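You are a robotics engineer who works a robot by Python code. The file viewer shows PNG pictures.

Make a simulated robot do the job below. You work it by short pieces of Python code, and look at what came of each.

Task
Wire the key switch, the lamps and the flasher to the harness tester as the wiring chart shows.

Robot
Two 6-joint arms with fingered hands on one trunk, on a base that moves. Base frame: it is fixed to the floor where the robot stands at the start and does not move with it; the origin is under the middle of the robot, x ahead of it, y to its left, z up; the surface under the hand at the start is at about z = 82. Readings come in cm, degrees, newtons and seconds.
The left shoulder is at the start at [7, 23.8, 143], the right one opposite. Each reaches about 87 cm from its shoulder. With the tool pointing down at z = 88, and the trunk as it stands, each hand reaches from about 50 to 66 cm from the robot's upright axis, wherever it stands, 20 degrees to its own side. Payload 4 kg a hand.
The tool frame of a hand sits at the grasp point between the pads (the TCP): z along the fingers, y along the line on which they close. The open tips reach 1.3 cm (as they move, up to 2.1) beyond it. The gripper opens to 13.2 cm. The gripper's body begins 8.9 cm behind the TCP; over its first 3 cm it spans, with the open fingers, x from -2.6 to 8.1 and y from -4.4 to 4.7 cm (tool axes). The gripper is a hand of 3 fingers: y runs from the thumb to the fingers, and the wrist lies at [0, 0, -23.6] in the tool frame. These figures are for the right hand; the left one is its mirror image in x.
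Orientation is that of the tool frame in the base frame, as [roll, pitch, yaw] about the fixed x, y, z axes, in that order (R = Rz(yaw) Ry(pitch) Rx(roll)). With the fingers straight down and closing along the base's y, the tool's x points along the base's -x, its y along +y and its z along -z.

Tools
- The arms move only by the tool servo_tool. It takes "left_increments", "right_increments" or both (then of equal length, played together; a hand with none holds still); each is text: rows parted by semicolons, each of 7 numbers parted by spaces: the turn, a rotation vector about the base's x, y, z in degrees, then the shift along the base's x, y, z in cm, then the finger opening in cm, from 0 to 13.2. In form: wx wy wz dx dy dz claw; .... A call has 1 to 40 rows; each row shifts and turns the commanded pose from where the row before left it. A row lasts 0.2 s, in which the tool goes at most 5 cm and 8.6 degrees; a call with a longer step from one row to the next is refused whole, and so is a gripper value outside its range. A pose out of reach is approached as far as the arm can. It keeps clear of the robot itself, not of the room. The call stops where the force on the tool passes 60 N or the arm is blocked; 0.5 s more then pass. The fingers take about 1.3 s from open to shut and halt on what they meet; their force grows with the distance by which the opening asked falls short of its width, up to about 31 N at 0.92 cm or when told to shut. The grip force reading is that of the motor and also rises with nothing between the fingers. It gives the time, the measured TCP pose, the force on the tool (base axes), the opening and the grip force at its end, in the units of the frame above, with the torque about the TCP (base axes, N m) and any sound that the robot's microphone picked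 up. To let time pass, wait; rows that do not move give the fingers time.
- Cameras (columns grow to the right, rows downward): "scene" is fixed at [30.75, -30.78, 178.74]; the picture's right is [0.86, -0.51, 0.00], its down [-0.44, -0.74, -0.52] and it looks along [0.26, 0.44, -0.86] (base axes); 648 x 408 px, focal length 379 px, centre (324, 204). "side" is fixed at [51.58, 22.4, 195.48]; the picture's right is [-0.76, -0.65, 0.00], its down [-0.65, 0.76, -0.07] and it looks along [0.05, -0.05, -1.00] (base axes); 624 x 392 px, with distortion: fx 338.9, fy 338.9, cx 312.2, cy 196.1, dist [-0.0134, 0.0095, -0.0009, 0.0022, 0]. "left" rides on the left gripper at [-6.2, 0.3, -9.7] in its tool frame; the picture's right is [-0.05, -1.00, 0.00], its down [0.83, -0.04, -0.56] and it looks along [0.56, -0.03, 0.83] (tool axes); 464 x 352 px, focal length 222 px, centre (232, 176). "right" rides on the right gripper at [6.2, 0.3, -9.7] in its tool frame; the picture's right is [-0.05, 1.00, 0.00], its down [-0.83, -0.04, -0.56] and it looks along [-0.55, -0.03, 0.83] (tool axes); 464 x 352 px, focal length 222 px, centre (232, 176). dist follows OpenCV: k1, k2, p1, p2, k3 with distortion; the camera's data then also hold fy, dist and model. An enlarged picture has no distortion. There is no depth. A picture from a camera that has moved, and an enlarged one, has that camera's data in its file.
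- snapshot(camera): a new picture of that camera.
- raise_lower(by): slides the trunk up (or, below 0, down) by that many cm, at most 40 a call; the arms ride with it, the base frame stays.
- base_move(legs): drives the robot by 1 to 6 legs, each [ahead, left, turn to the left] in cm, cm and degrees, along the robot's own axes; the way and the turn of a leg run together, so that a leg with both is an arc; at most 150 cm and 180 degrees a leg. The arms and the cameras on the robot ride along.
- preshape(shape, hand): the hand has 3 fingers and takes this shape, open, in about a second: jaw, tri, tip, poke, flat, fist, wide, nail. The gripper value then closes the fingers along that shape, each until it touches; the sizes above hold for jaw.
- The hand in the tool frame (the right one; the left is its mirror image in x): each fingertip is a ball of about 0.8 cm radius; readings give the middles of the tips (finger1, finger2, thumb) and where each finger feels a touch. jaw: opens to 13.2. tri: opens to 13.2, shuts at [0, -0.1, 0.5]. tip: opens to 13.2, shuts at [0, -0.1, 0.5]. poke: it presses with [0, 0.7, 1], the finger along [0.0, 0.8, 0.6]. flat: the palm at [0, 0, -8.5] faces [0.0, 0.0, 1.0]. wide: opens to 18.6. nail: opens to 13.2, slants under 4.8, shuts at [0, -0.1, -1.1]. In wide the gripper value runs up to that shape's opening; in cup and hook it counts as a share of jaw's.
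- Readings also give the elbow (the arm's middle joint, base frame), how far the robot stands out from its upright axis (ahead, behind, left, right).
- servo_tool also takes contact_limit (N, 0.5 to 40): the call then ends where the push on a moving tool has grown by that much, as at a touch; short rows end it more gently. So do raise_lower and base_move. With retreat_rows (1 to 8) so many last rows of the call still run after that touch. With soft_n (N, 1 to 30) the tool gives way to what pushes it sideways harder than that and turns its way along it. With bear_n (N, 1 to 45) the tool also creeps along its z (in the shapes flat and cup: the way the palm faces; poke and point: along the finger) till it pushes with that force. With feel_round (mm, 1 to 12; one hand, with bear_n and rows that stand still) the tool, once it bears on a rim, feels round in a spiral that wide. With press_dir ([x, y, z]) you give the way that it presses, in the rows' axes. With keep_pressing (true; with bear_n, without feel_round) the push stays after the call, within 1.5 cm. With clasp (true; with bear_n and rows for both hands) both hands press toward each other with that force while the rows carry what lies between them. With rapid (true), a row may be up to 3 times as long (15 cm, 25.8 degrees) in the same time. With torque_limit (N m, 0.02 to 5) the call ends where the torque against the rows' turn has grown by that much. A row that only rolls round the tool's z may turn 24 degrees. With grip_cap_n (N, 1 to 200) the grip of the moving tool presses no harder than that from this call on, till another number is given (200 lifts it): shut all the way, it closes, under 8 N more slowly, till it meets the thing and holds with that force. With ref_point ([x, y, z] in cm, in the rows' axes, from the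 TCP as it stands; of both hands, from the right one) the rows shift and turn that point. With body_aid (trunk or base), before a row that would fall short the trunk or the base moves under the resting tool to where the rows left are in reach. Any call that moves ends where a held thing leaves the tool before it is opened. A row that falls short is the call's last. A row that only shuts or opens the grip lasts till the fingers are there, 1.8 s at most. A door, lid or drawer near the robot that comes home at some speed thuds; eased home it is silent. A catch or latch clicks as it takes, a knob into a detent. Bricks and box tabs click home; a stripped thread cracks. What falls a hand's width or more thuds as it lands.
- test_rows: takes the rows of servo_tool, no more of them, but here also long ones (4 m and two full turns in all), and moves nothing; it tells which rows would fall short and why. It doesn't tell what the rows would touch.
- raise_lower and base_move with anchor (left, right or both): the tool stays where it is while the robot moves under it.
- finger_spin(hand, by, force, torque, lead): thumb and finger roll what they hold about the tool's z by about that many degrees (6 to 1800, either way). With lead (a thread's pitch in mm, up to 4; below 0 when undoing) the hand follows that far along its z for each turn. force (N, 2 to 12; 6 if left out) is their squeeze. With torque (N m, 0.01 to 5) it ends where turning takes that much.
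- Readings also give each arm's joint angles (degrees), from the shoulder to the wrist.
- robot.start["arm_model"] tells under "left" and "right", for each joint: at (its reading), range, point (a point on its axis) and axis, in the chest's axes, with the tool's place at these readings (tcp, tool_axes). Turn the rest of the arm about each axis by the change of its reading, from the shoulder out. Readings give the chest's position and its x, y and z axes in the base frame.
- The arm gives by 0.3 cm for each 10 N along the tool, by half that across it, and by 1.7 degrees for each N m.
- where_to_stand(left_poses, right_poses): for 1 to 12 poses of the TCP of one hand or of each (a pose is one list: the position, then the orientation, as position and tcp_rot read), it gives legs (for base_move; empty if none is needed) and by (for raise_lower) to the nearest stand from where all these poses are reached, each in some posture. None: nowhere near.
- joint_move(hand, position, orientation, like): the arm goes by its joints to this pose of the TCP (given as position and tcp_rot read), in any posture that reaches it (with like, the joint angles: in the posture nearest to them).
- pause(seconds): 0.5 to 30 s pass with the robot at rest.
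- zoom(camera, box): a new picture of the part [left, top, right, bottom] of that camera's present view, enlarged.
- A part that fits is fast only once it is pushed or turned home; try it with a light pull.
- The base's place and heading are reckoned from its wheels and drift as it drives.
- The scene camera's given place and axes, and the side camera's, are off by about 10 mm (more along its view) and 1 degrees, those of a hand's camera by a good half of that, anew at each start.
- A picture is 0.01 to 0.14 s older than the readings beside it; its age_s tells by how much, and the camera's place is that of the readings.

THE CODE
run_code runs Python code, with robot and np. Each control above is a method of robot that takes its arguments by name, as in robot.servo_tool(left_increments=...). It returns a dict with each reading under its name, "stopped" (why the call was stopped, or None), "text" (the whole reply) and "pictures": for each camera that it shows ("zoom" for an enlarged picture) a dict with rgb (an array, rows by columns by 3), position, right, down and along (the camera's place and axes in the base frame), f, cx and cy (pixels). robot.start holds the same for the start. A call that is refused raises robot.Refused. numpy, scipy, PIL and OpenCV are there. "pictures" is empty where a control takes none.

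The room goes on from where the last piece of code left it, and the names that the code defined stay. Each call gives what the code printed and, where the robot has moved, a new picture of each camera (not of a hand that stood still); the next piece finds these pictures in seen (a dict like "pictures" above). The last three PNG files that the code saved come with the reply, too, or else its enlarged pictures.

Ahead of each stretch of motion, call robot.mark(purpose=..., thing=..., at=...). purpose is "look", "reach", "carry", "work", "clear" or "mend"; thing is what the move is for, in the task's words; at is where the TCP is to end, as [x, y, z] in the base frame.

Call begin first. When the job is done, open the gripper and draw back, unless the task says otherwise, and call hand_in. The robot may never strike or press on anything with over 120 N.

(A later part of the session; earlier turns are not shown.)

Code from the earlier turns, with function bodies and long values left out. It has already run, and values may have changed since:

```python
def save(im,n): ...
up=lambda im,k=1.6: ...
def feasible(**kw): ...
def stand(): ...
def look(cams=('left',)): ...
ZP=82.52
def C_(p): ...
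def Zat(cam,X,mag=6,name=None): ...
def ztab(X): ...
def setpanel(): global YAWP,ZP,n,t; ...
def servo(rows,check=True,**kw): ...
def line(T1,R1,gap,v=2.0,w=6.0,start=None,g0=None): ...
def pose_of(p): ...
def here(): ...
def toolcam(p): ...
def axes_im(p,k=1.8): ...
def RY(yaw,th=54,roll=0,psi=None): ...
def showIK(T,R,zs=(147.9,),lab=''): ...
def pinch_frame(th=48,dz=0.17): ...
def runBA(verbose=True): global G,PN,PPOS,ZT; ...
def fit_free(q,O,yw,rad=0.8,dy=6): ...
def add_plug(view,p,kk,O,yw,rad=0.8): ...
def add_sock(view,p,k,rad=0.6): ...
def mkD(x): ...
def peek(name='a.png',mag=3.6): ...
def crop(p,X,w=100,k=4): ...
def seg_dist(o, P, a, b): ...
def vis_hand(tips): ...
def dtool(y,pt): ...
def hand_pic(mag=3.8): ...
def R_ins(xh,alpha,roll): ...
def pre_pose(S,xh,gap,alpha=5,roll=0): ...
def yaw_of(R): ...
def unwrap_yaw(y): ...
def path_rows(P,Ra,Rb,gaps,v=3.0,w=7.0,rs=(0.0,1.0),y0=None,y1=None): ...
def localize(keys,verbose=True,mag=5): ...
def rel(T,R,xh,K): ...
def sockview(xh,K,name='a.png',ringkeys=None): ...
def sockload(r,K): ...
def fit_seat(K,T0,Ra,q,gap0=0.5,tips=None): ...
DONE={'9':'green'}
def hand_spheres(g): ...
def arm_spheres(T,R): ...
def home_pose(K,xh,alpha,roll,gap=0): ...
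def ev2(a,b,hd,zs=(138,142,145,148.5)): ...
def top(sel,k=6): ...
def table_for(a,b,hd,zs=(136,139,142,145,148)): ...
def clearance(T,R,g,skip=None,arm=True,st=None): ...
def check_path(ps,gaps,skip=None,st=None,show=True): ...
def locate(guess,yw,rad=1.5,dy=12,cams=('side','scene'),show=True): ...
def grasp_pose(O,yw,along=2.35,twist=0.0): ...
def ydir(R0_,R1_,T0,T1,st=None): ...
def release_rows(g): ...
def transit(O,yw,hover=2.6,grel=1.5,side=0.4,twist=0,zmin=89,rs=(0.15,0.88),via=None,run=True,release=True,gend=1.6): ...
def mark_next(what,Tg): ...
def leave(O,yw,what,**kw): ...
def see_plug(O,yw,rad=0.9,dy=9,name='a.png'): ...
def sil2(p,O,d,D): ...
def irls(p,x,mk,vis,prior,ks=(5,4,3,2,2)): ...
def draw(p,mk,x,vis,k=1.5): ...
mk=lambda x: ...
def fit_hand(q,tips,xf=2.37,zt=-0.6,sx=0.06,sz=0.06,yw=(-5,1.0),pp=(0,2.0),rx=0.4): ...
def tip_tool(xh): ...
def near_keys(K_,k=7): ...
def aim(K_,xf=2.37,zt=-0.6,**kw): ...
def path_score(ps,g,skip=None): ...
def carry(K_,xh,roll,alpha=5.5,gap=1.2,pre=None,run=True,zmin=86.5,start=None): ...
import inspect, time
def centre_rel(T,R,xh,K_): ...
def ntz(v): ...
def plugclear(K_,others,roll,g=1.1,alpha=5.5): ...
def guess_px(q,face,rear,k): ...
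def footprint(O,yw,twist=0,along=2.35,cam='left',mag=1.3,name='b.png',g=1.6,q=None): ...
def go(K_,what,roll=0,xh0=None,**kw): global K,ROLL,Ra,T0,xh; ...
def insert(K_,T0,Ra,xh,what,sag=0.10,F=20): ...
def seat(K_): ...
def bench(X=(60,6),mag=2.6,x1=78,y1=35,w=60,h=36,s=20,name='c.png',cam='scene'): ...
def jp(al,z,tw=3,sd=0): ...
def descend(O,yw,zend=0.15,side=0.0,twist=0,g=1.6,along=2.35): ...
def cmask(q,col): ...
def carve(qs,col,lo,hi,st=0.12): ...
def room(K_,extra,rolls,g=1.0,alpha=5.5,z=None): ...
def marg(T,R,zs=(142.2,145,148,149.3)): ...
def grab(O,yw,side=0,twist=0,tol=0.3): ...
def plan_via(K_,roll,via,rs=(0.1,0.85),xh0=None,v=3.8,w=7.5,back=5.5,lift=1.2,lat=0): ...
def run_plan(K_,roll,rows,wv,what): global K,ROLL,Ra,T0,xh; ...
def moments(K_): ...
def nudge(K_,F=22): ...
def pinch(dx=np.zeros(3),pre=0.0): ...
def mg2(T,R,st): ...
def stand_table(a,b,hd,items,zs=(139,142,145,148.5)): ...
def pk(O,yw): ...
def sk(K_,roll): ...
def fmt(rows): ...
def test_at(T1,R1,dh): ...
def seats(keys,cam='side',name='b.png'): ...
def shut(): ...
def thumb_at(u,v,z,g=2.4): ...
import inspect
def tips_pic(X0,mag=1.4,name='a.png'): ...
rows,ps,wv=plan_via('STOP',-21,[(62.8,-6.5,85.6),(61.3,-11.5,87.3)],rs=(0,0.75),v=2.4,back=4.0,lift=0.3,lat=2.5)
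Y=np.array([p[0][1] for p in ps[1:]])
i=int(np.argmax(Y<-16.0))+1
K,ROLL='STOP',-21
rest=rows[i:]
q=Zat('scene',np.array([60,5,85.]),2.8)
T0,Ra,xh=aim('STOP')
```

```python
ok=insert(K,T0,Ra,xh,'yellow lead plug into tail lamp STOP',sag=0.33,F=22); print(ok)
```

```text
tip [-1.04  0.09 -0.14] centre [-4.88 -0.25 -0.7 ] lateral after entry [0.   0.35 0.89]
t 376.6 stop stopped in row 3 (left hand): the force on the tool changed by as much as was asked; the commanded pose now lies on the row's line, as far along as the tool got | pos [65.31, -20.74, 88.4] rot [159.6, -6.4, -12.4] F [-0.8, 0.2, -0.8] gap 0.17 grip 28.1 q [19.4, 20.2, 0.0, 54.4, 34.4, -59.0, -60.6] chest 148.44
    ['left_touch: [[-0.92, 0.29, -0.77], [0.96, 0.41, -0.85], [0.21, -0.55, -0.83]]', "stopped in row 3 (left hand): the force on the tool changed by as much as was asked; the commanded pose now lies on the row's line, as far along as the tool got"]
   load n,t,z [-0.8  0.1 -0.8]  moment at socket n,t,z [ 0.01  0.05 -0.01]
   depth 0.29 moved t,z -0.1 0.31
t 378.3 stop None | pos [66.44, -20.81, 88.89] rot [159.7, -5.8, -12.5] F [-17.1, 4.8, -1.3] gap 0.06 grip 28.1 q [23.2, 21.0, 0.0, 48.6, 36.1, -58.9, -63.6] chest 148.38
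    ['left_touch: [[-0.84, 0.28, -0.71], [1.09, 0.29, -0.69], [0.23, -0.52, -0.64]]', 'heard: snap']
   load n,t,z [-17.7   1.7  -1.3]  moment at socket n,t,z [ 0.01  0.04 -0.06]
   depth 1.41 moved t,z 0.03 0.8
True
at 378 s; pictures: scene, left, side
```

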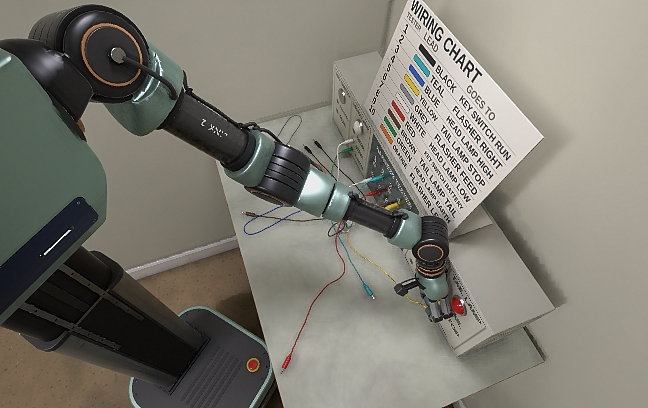

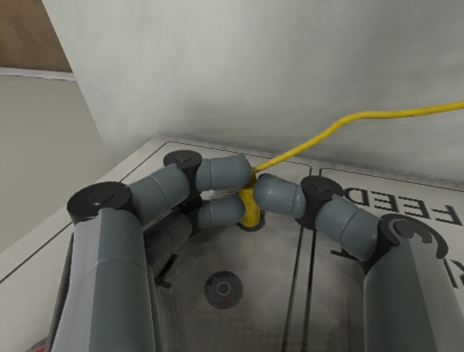

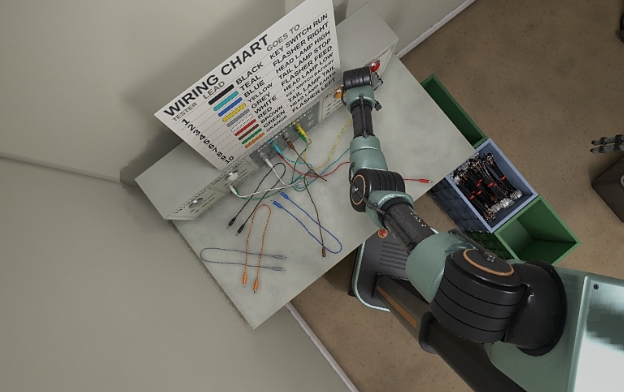

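```python
DONE['STOP']='yellow'
O,yw=locate(np.array([58.2,-9.9,ZP]),-92,rad=1.5,dy=14)
q=Zat('scene',O,5); footprint(O,yw,0,q=q)
room('RIGHT',[],(-30,-27,-22))
room('FEED',['RIGHT'],(-15,-10,-5,0)); room('FEED',['RIGHT','10'],(-10,-5,0,5)); room('10',['RIGHT'],(10,15,20,25)); room('10',['RIGHT','FEED'],(10,15,20,25)); room('RIGHT',['10','FEED'],(-27,-20,-15,-10,0,10,20))
rows,Tg=transit(O,yw,hover=2.3,grel=1.4,side=0,via=[(59.5,-16,90),(58.0,-9.5,86.5)],run=False); print(feasible(left_increments=fmt(rows))[0], marg(*grasp_pose(O,yw)))
```

```text
locate side [58.29 -9.38 82.49] -107.1 3.4 0.18
   locate scene [58.16 -9.65 82.49] -88.3 4.7 0.29
RIGHT [] roll -30 {'panel': 0.54, 'chart': 0.85, 'table': 5.58, 'lamp': 0.45, 'plugs': 2.45} [40, 43, 40]
RIGHT [] roll -27 {'panel': 0.54, 'chart': 0.86, 'table': 5.77, 'lamp': 0.31, 'plugs': 3.03} [40, 44, 42]
RIGHT [] roll -22 {'panel': 0.54, 'chart': 0.9, 'table': 6.09, 'lamp': 0.14, 'plugs': 3.99} [42, 45, 43]
FEED ['RIGHT'] roll -15 {'panel': -0.19, 'chart': 0.2, 'table': 2.53, 'lamp': 1.11, 'plugs': 2.02} [48, 41, 32]
FEED ['RIGHT'] roll -10 {'panel': 0.1, 'chart': 0.2, 'table': 2.85, 'lamp': 0.64, 'plugs': 2.18} [46, 41, 32]
FEED ['RIGHT'] roll -5 {'panel': 0.33, 'chart': 0.19, 'table': 3.03, 'lamp': 0.11, 'plugs': 2.31} [42, 40, 30]
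FEED ['RIGHT'] roll 0 {'panel': 0.47, 'chart': 0.17, 'table': 3.06, 'lamp': -0.26, 'plugs': 2.33} [38, 38, 28]
FEED ['RIGHT', '10'] roll -10 {'panel': 0.1, 'chart': 0.2, 'table': 2.85, 'lamp': 0.64, 'plugs': -0.12} [46, 41, 32]
FEED ['RIGHT', '10'] roll -5 {'panel': 0.33, 'chart': 0.19, 'table': 3.03, 'lamp': 0.11, 'plugs': 0.34} [42, 40, 30]
FEED ['RIGHT', '10'] roll 0 {'panel': 0.47, 'chart': 0.17, 'table': 3.06, 'lamp': -0.26, 'plugs': 0.87} [38, 38, 28]
FEED ['RIGHT', '10'] roll 5 {'panel': 0.49, 'chart': 0.11, 'table': 2.95, 'lamp': -0.7, 'plugs': 1.43} [35, 35, 25]
10 ['RIGHT'] roll 10 {'panel': 0.54, 'chart': 0.67, 'table': 5.35, 'lamp': 2.81, 'plugs': -0.35} [29, 34, 39]
10 ['RIGHT'] roll 15 {'panel': 0.54, 'chart': 0.57, 'table': 5.05, 'lamp': 2.1, 'plugs': -0.13} [26, 31, 36]
10 ['RIGHT'] roll 20 {'panel': 0.54, 'chart': 0.42, 'table': 4.75, 'lamp': 1.5, 'plugs': -0.65} [23, 28, 31]
10 ['RIGHT'] roll 25 {'panel': 0.54, 'chart': 0.23, 'table': 4.45, 'lamp': 1.03, 'plugs': -0.88} [21, 27, 26]
10 ['RIGHT', 'FEED'] roll 10 {'panel': 0.54, 'chart': 0.67, 'table': 5.35, 'lamp': 2.81, 'plugs': -0.35} [29, 34, 39]
10 ['RIGHT', 'FEED'] roll 15 {'panel': 0.54, 'chart': 0.57, 'table': 5.05, 'lamp': 2.1, 'plugs': -0.13} [26, 31, 36]
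10 ['RIGHT', 'FEED'] roll 20 {'panel': 0.54, 'chart': 0.42, 'table': 4.75, 'lamp': 1.5, 'plugs': -0.65} [23, 28, 31]
10 ['RIGHT', 'FEED'] roll 25 {'panel': 0.54, 'chart': 0.23, 'table': 4.45, 'lamp': 1.03, 'plugs': -0.88} [21, 27, 26]
RIGHT ['10', 'FEED'] roll -27 {'panel': 0.54, 'chart': 0.86, 'table': 5.77, 'lamp': 0.31, 'plugs': 1.08} [40, 44, 42]
RIGHT ['10', 'FEED'] roll -20 {'panel': 0.54, 'chart': 0.92, 'table': 6.22, 'lamp': 0.12, 'plugs': 1.69} [43, 46, 43]
RIGHT ['10', 'FEED'] roll -15 {'panel': 0.54, 'chart': 0.97, 'table': 6.54, 'lamp': -0.13, 'plugs': 2.15} [45, 48, 44]
RIGHT ['10', 'FEED'] roll -10 {'panel': 0.54, 'chart': 1.02, 'table': 6.86, 'lamp': -0.3, 'plugs': 2.48} [41, 44, 43]
RIGHT ['10', 'FEED'] roll 0 {'panel': 0.54, 'chart': 1.06, 'table': 7.07, 'lamp': -0.56, 'plugs': 3.08} [32, 36, 40]
RIGHT ['10', 'FEED'] roll 10 {'panel': 0.54, 'chart': 0.98, 'table': 6.85, 'lamp': -0.72, 'plugs': 3.04} [25, 30, 34]
RIGHT ['10', 'FEED'] roll 20 {'panel': 0.54, 'chart': 0.72, 'table': 6.25, 'lamp': -0.92, 'plugs': 2.83} [21, 27, 23]
   path 15 rows {'panel': 1.0, 'chart': 1.1, 'wall': 39.0, 'table': 2.3, 'lamp': 0.5, 'plugs': 11.0, 'ik': 28.9, 'jump': 8}
True [34, 39, 41, 38]
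at 378 s; pictures: scene, side, l.png, b.png
```

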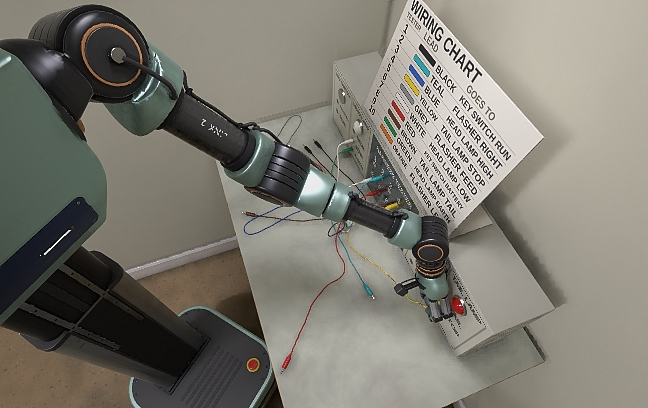

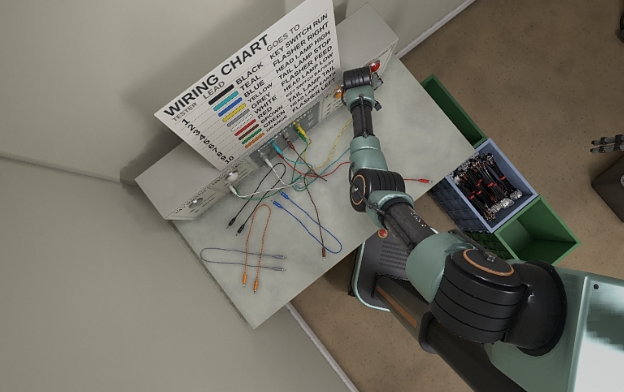

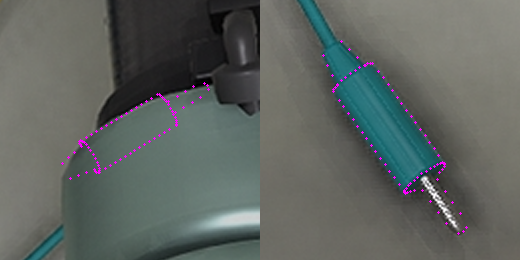

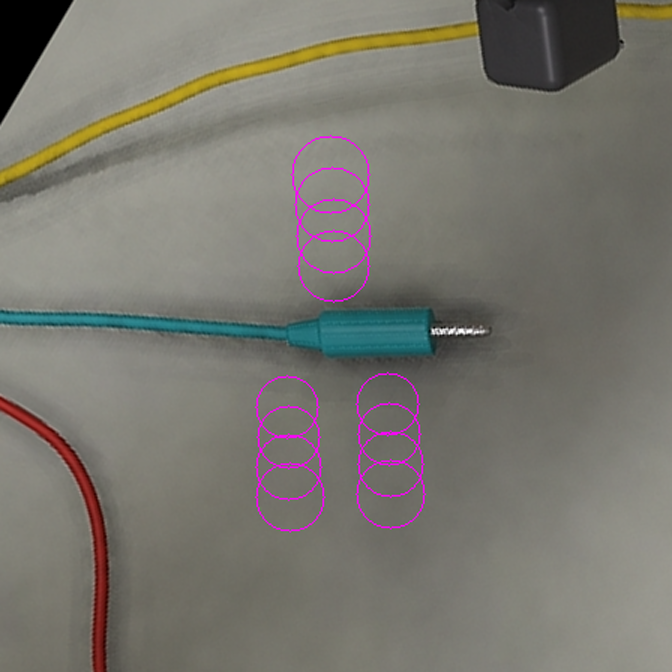

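```python
for g in (0.25,0.8):
    print('g',g); room('10',['RIGHT'],(8,12,14,16,18),g=g)
room('10',[],(15,20,27,32),g=0.8)
```

```text
g 0.25
10 ['RIGHT'] roll 8 {'panel': 0.54, 'chart': 0.7, 'table': 5.45, 'lamp': 3.11, 'plugs': -0.3} [31, 35, 40]
10 ['RIGHT'] roll 12 {'panel': 0.54, 'chart': 0.64, 'table': 5.31, 'lamp': 2.51, 'plugs': -0.11} [28, 33, 38]
10 ['RIGHT'] roll 14 {'panel': 0.54, 'chart': 0.59, 'table': 5.2, 'lamp': 2.23, 'plugs': 0.05} [27, 31, 36]
10 ['RIGHT'] roll 16 {'panel': 0.54, 'chart': 0.54, 'table': 5.1, 'lamp': 1.97, 'plugs': -0.06} [25, 30, 35]
10 ['RIGHT'] roll 18 {'panel': 0.54, 'chart': 0.49, 'table': 4.99, 'lamp': 1.72, 'plugs': -0.26} [24, 29, 33]
g 0.8
10 ['RIGHT'] roll 8 {'panel': 0.54, 'chart': 0.7, 'table': 5.41, 'lamp': 3.11, 'plugs': -0.38} [31, 35, 40]
10 ['RIGHT'] roll 12 {'panel': 0.54, 'chart': 0.64, 'table': 5.25, 'lamp': 2.51, 'plugs': -0.21} [28, 33, 38]
10 ['RIGHT'] roll 14 {'panel': 0.54, 'chart': 0.59, 'table': 5.14, 'lamp': 2.23, 'plugs': -0.05} [27, 31, 36]
10 ['RIGHT'] roll 16 {'panel': 0.54, 'chart': 0.54, 'table': 5.02, 'lamp': 1.97, 'plugs': -0.19} [25, 30, 35]
10 ['RIGHT'] roll 18 {'panel': 0.54, 'chart': 0.49, 'table': 4.9, 'lamp': 1.72, 'plugs': -0.4} [24, 29, 33]
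10 [] roll 15 {'panel': 0.54, 'chart': 0.57, 'table': 5.08, 'lamp': 2.1, 'plugs': 0.03} [26, 31, 36]
10 [] roll 20 {'panel': 0.54, 'chart': 0.42, 'table': 4.78, 'lamp': 1.5, 'plugs': 0.18} [23, 28, 31]
10 [] roll 27 {'panel': 0.54, 'chart': 0.13, 'table': 4.38, 'lamp': 0.82, 'plugs': 0.37} [21, 27, 23]
10 [] roll 32 {'panel': 0.23, 'chart': -0.15, 'table': 4.1, 'lamp': 0.21, 'plugs': 0.73} [20, 26, 14]
at 378 s; pictures: none, as the robot has not moved
```

```python
yw=-91.0
leave(O,yw,'teal lead plug',hover=2.3,grel=1.4,side=0,via=[(59.5,-16,90),(58.0,-9.5,86.5)])
time.sleep(0.5); O,yw=see_plug(O,yw,rad=0.9,dy=9)
```

```text
path 15 rows {'panel': 1.0, 'chart': 1.1, 'wall': 39.0, 'table': 2.3, 'lamp': 0.5, 'plugs': 10.6, 'ik': 29.0, 'jump': 9}
   path 15 rows {'panel': 1.0, 'chart': 1.1, 'wall': 39.0, 'table': 2.3, 'lamp': 0.5, 'plugs': 10.6, 'ik': 29.0, 'jump': 9}
t 382.4 stop None | pos [58.31, -7.5, 84.23] rot [179.7, -0.9, -91.7] F [0.3, -0.7, -0.4] gap 1.57 grip 0.1 q [4.0, 19.9, 0.0, 70.5, 21.3, -75.1, -128.0] chest 148.37
   seen [58.24 -9.68 82.49] -88.5 5.3 0.27 in tool [2.07 0.2  1.85] TCP z cam/read 84.31 84.23
at 382 s; pictures: scene, left, side, a.png
```

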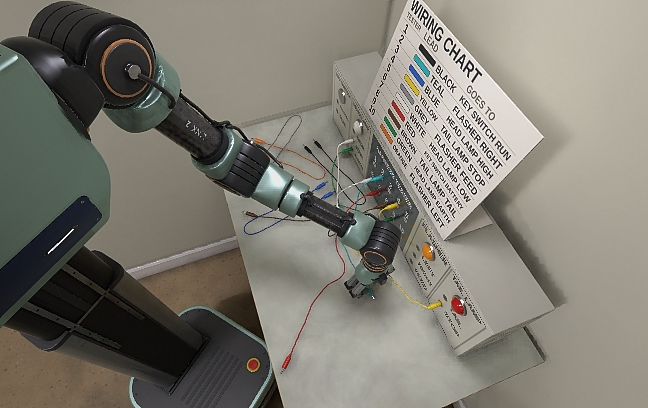

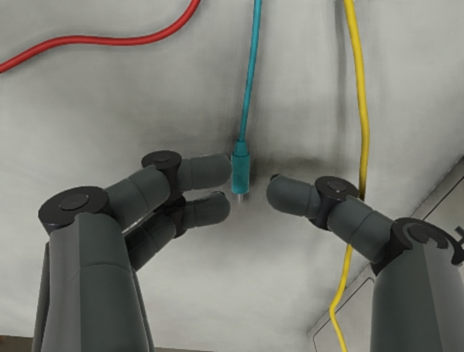

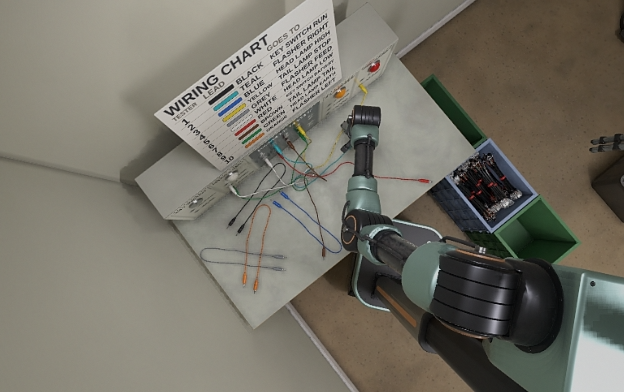

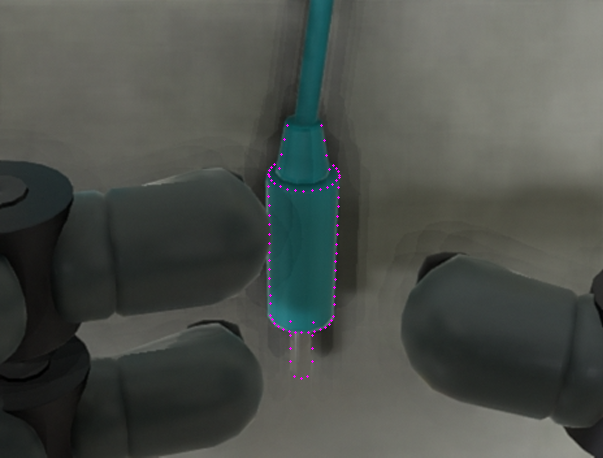

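```python
ok=grab(O,yw); print(ok)
if ok:
    for via in ([(58.6,-7.3,86.6),(60.0,-7.2,88.8)],):
        rows,ps,wv=plan_via('RIGHT',-26,via,rs=(0.05,0.8),v=2.4,back=4.0,lift=0.5,lat=0)
        print(feasible(left_increments=fmt(rows))[0]); print(np.array([p[0] for p in ps]).round(1))
```

```text
t 383.6 stop None | pos [58.1, -7.13, 81.78] rot [-180.0, 0.2, -88.4] F [0.9, -0.3, 0.2] gap 1.57 grip 0.1 q [5.6, 18.1, 0.0, 64.3, 18.9, -71.2, -125.8] chest 148.37
   seen [58.28 -9.65 82.49] -88.4 5.2 0.18 in tool [ 2.38  0.03 -0.69] TCP z cam/read 81.8 81.78
t 384.4 stop None | pos [58.01, -7.19, 81.57] rot [-179.9, 0.1, -88.3] F [0.5, -0.1, 3.6] gap 1.63 grip 0.0 q [5.8, 17.9, 0.0, 63.7, 18.7, -70.8, -126.0] chest 148.46
    ['left_touch: [[-1.11, 1.62, -0.31], [1.2, 1.61, -0.25], [0.0, -1.69, -0.32]]']
t 387.0 stop None | pos [58.02, -7.21, 84.03] rot [180.0, 0.2, -88.3] F [1.3, 0.5, 0.5] gap 0.22 grip 27.8 q [3.6, 19.4, 0.0, 70.7, 19.9, -75.4, -124.2] chest 148.49
    ['left_touch: [[-0.74, 0.12, -0.56], [0.95, 0.34, -0.72], [0.24, -0.5, -0.7]]']
   tips [[-1.27, 0.84, -1.11], [1.25, 0.88, -1.15], [0.02, -1.08, -1.21]]
True
   path 15 rows {'panel': 2.9, 'chart': 3.2, 'wall': 29.5, 'table': 2.9, 'lamp': 2.5, 'plugs': 3.6, 'ik': 36.4, 'jump': 6}
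True
[[58.1 -7.2 84.1]
 [58.2 -7.2 84.5]
 [58.3 -7.3 85.3]
 [58.5 -7.3 86.2]
 [58.7 -7.3 86.9]
 [59.  -7.3 87.7]
 [59.4 -7.3 88.3]
 [59.8 -7.2 88.7]
 [60.2 -7.2 88.8]
 [60.8 -7.1 88.9]
 [61.5 -7.  88.9]
 [62.3 -7.  88.9]
 [63.1 -7.1 88.8]
 [64.5 -7.4 88.5]
 [65.9 -7.6 88.4]
 [66.3 -7.7 88.4]]
at 388 s; pictures: scene, left, side, a.png
```

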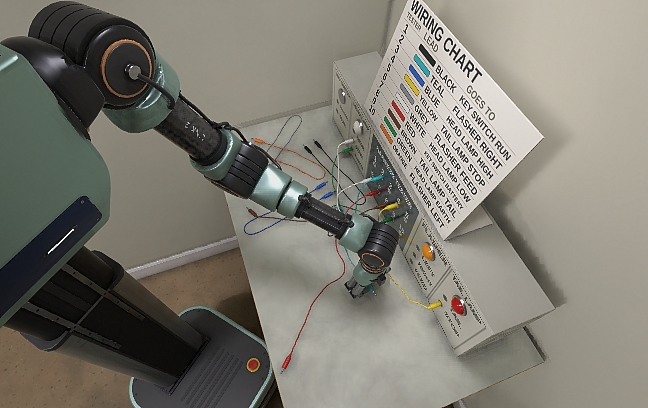

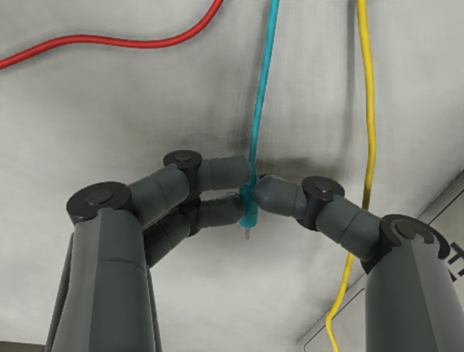

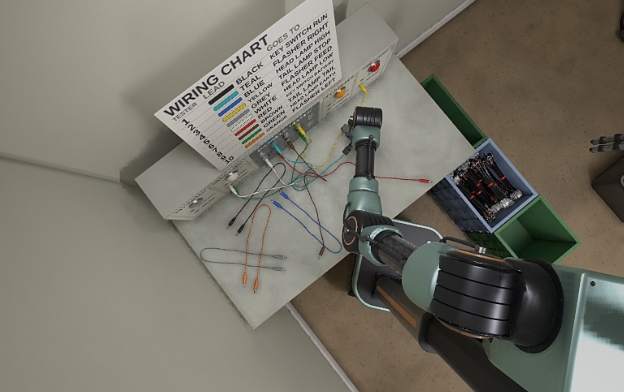

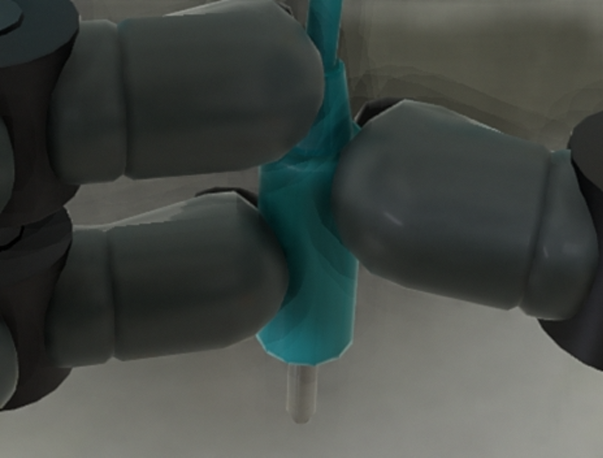

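```python
K,ROLL='RIGHT',-26
robot.mark(purpose='carry',thing='teal lead plug to flasher RIGHT',at=[round(float(v),1) for v in ps[-1][0]])
r=servo(rows[:12]); r=servo(rows[12:],contact_limit=4); time.sleep(0.6); T0,Ra,xh=aim('RIGHT')
bench((61,10),2.6,x1=76,y1=34,w=46,h=38,s=22,name='c.png',cam='side')
q=Zat('scene',np.array([58,12,85.]),2.8); save(up(q['rgb'],2),'b.png')
```

```text
t 390.8 stop None | pos [63.04, -7.31, 88.58] rot [156.0, -6.8, -17.3] F [0.6, 0.8, 0.0] gap 0.12 grip 27.8 q [-7.1, 35.6, 0.0, 76.5, 56.8, -54.0, -65.4] chest 148.31
    ['left_touch: [[-0.98, 0.25, -0.58], [0.93, 0.34, -0.78], [0.14, -0.5, -0.73]]']
t 392.6 stop None | pos [66.27, -7.93, 88.41] rot [154.3, -7.4, -12.0] F [0.2, 0.3, -0.5] gap 0.12 grip 27.6 q [-3.3, 35.6, 0.0, 70.2, 58.9, -51.0, -65.5] chest 148.31
    ['left_touch: [[-0.89, 0.22, -0.6], [1.06, 0.36, -0.76], [0.23, -0.5, -0.67]]']
rings ['RIGHT', 'LEFT', 'TAIL'] corr [-0.04  0.01 -0.08 -0.17 -0.14 -0.02] res 0.4
   in hand [ 2.41 -0.17 -0.7  -4.32 -1.43] (24, {0: -0.2, 1: -0.4, 2: 0.6, 3: -0.1, 4: -0.5, 6: 0.6, 7: 0.2}) tip rel [-1.15 -0.25 -0.14]
at 393 s; pictures: scene, left, side, a.png, c.png, b.png
```

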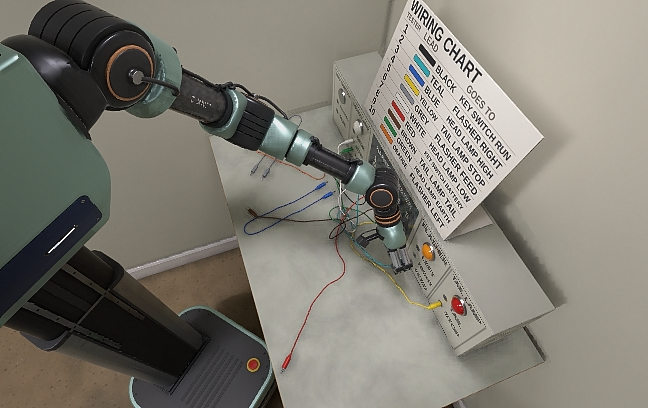

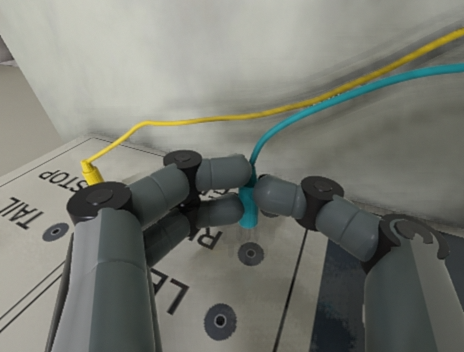

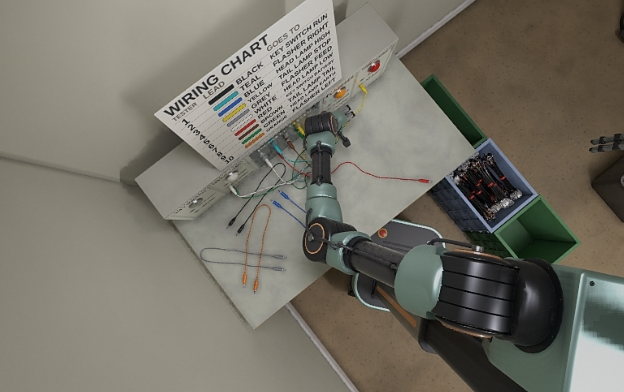

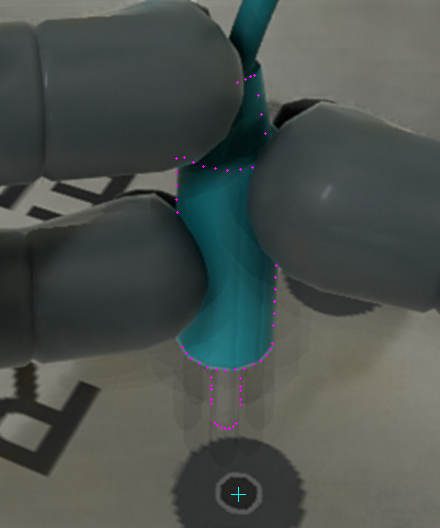

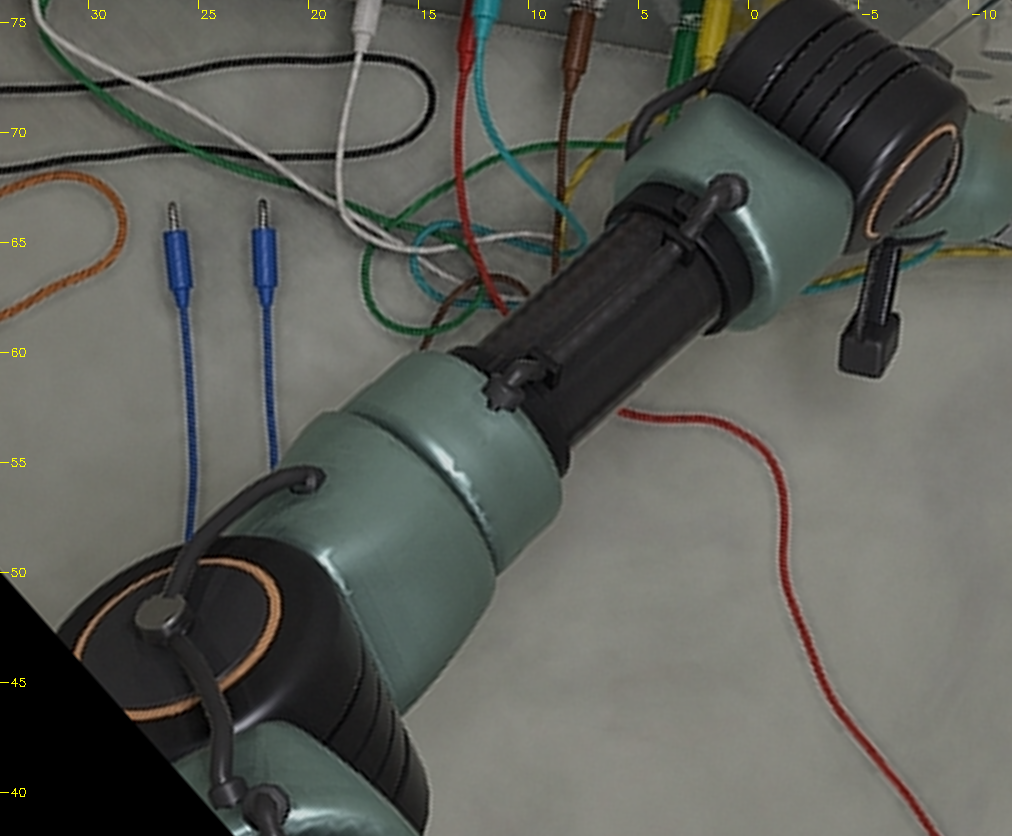

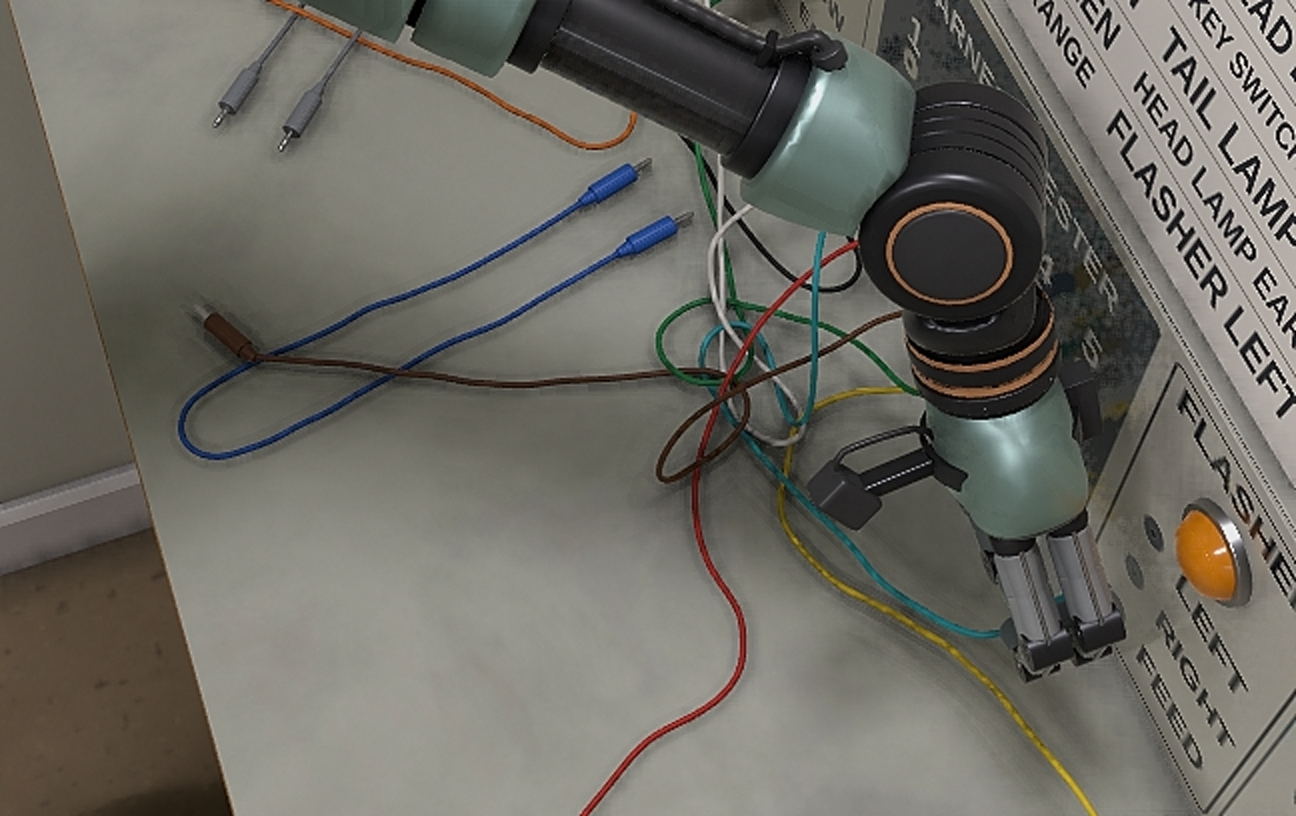

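```python
ok=insert(K,T0,Ra,xh,'teal lead plug into flasher RIGHT',sag=0.33,F=22); print(ok)
```

```text
tip [-1.15 -0.25 -0.14] centre [-4.94 -0.44 -0.59] lateral after entry [0.   0.19 0.78]
t 393.8 stop None | pos [67.82, -7.87, 88.48] rot [154.4, -7.3, -11.9] F [-2.0, 0.2, -2.7] gap 0.1 grip 28.1 q [-0.5, 36.0, 0.0, 66.2, 60.5, -51.8, -68.3] chest 148.3
    ['left_touch: [[-0.91, 0.17, -0.61], [1.05, 0.34, -0.72], [0.15, -0.53, -0.73]]']
   load n,t,z [-2.  -0.2 -2.7]  moment at socket n,t,z [-0.03 -0.05  0.03]
   depth 0.36 moved t,z 0.34 0.07
t 395.4 stop None | pos [68.94, -7.98, 88.91] rot [154.4, -6.8, -11.9] F [-17.0, 3.8, -1.5] gap 0.0 grip 28.1 q [2.6, 36.3, 0.0, 62.3, 61.8, -53.2, -70.8] chest 148.45
    ['left_touch: [[-0.95, 0.14, -0.59], [1.07, 0.47, -0.53], [0.36, -0.61, -0.63]]', 'heard: snap']
   load n,t,z [-17.4   0.7  -1.5]  moment at socket n,t,z [-0.    0.05 -0.01]
   depth 1.48 moved t,z 0.43 0.5
True
at 395 s; pictures: scene, left, side
```

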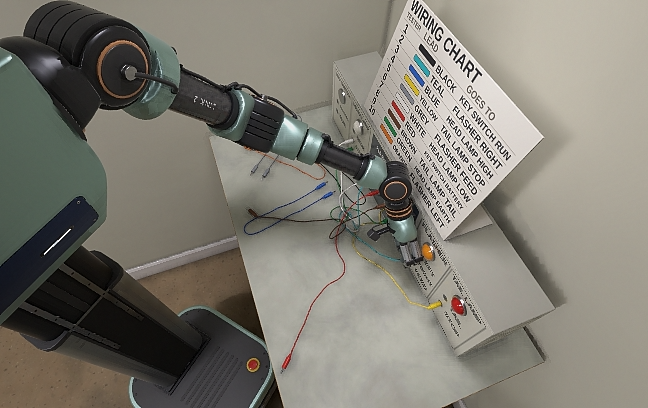

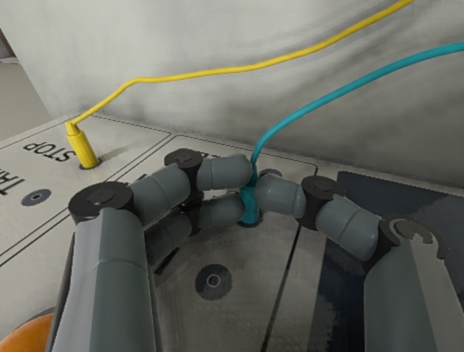

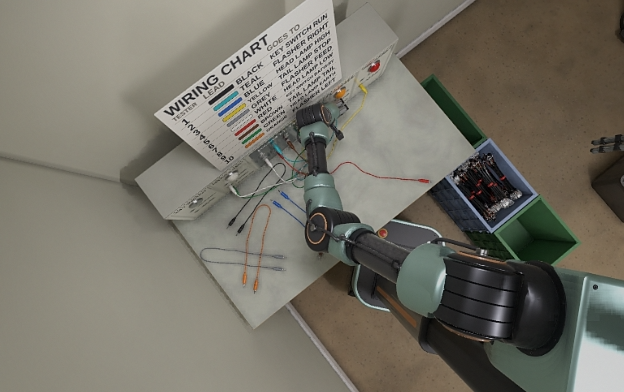

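```python
DONE['RIGHT']='teal'
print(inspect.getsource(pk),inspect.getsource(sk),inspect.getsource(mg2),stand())
look(('scene','side'))
q=Zat('scene',np.array([42,28,82.5]),6); save(up(q['rgb'],1.5),'a.png')
q2=Zat('scene',np.array([35,-14,82.5]),6); save(up(q2['rgb'],1.5),'b.png')
bench((58,38),2.2,x1=82,y1=68,w=54,h=46,s=20,name='c.png',cam='side')
```

```text
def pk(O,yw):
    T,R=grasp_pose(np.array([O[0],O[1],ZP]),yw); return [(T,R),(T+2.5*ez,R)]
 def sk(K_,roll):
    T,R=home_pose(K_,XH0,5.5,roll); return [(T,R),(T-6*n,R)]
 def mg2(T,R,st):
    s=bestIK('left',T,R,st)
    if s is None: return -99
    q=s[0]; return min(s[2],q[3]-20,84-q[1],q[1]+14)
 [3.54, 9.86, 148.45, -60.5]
at 395 s; pictures: a.png, b.png, c.png
```

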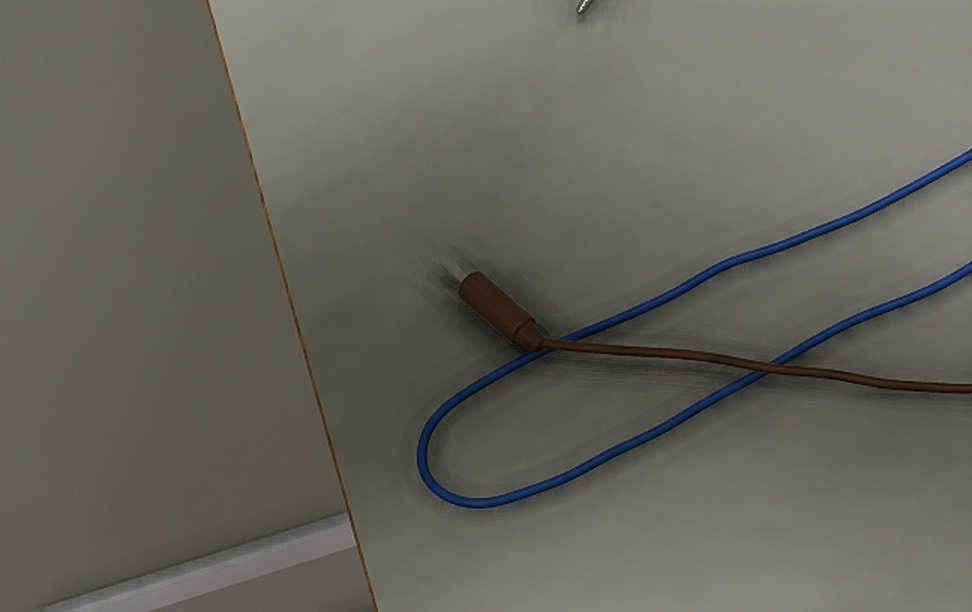

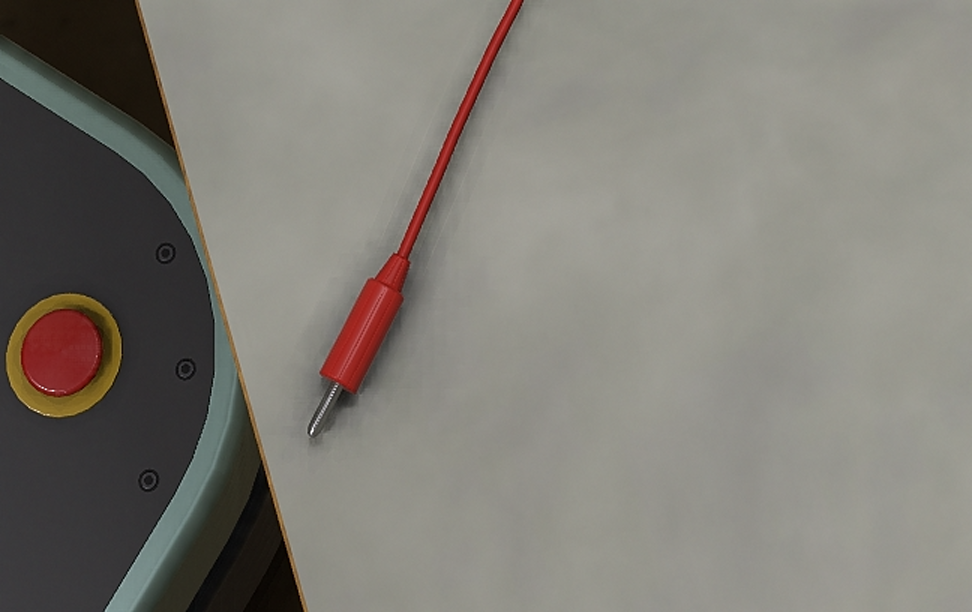

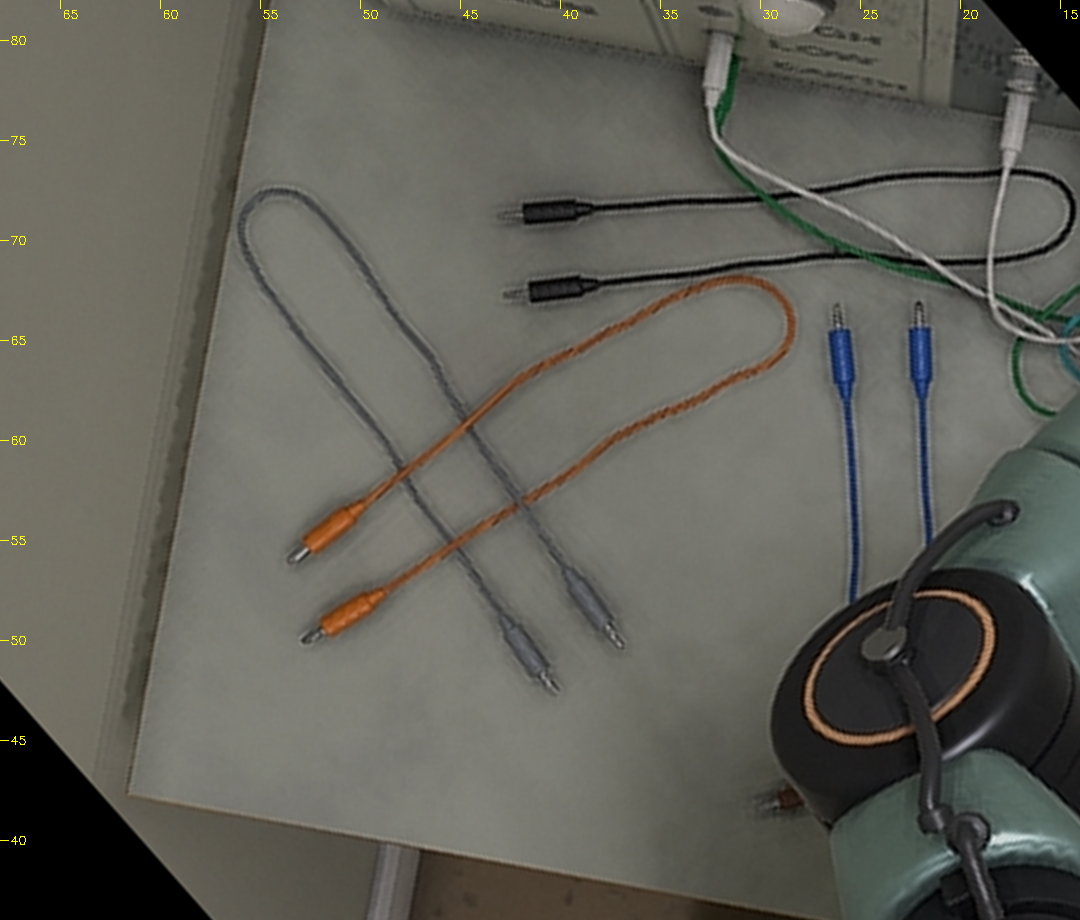

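```python
PL={}
g,y_=guess_px(q,(470,283),(525,330),1.5); PL['brown']=locate(g,y_,rad=1.0,dy=10,cams=('scene',),show=False)
g,y_=guess_px(q2,(339,384),(385,287),1.5); PL['red']=locate(g,y_,rad=1.0,dy=10,show=False)
for k,(x,y,h) in {'blue0':(65.5,26.1,2),'blue1':(65.6,22.0,1),'black0':(71.3,41.9,94),'black1':(67.4,41.6,96),'grey0':(50.8,37.8,214),'grey1':(48.4,41.0,214),'orange0':(54.7,52.6,128),'orange1':(50.6,51.8,120)}.items():
    PL[k]=locate(np.array([x,y,ZP]),h,rad=1.0,dy=8,cams=('side',),show=False)
items=[(k,pk(*v)) for k,v in PL.items()]+[(k,sk(k,r_)) for k,r_ in (('TAIL',15),('HIGH',20),('3',0),('RUN',-3),('1',0),('BATT',15),('10',14),('LEFT',20),('FEED',-5),('5',0))]
for hd in (-60.5,-54,-47.8,-40,-32): stand_table(1.7,10.3,hd,items)
```

```text
locate scene [41.89 29.02 82.49] 106.7 4.3 0.29
   locate side [ 30.8  -13.68  82.49] 213.2 6.7 0.16
   locate scene [ 30.8  -13.68  82.49] 213.0 6.6 0.24
   locate side [65.39 26.08 82.49] 6.5 6.5 0.27
   locate side [65.5  22.06 82.49] 2.4 6.2 0.26
   locate side [71.22 41.8  82.49] 94.7 6.3 0.11
   locate side [67.31 41.5  82.49] 97.1 6.5 0.12
   locate side [50.66 37.69 82.49] 215.2 3.7 0.47
   locate side [48.22 41.04 82.49] 214.6 3.8 0.47
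   locate side [54.63 52.56 82.49] 127.7 5.9 0.29
   locate side [50.53 51.74 82.49] 122.2 5.9 0.23
(1.7, 10.3, -60.5) brown:x,-11,-2,5; red:-8,-8,-6,-4; blue0:x,4,18,28; blue1:x,13,24,33; black0:7,17,x,x; black1:-20,7,20,1; grey0:x,-28,-10,2; grey1:x,-26,-13,-1; orange0:-27,-13,-1,12; orange1:-34,-19,-8,3; TAIL:9,14,15,x; HIGH:x,x,x,9; 3:x,x,9,23; RUN:-19,x,x,x; 1:x,x,x,x; BATT:x,x,x,7; 10:18,22,27,33; LEFT:2,7,12,19; FEED:35,39,40,28; 5:23,30,34,37
(1.7, 10.3, -54) brown:x,-2,6,12; red:-14,-11,-8,-8; blue0:0,18,27,35; blue1:13,24,32,38; black0:13,20,1,x; black1:-0,16,24,7; grey0:x,x,-4,9; grey1:x,x,-8,4; orange0:x,-12,2,15; orange1:x,-20,-6,6; TAIL:13,4,x,x; HIGH:x,x,4,20; 3:14,23,30,37; RUN:x,x,x,x; 1:x,x,3,20; BATT:x,x,x,15; 10:16,21,26,27; LEFT:4,9,14,21; FEED:31,35,32,19; 5:19,22,26,31
(1.7, 10.3, -47.8) brown:0,9,14,19; red:-20,-16,-13,-10; blue0:21,29,35,41; blue1:28,34,40,43; black0:19,20,1,x; black1:12,21,26,8; grey0:x,x,1,12; grey1:x,x,-1,11; orange0:x,-7,9,22; orange1:x,-20,-1,12; TAIL:x,x,x,x; HIGH:x,12,22,30; 3:23,26,30,34; RUN:2,x,x,x; 1:6,18,26,33; BATT:x,x,8,15; 10:16,21,26,15; LEFT:7,12,16,7; FEED:27,26,22,1; 5:13,17,22,28
(1.7, 10.3, -40) brown:17,21,25,29; red:-26,-22,-19,-15; blue0:37,41,43,38; blue1:34,37,40,38; black0:28,17,x,x; black1:25,30,24,2; grey0:x,-1,8,16; grey1:x,-6,8,17; orange0:x,10,22,29; orange1:x,-6,11,23; TAIL:x,x,x,x; HIGH:26,30,33,35; 3:15,19,23,29; RUN:7,x,x,x; 1:23,27,31,35; BATT:4,15,23,9; 10:17,17,12,x; LEFT:7,7,x,x; FEED:17,17,-7,x; 5:11,16,21,24
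(1.7, 10.3, -32) brown:26,31,35,34; red:-31,-27,-23,-19; blue0:29,33,38,31; blue1:26,31,36,30; black0:21,6,x,x; black1:37,29,17,x; grey0:5,11,17,23; grey1:-1,10,17,24; orange0:9,21,28,28; orange1:x,15,25,33; TAIL:x,x,x,x; HIGH:19,24,28,25; 3:12,17,22,25; RUN:x,x,x,x; 1:16,21,25,31; BATT:28,25,15,x; 10:8,x,x,x; LEFT:x,x,x,x; FEED:4,x,x,x; 5:13,14,14,14
at 395 s; pictures: 1198_zoom.png, 1200_zoom.png, 1202_zoom.png
```

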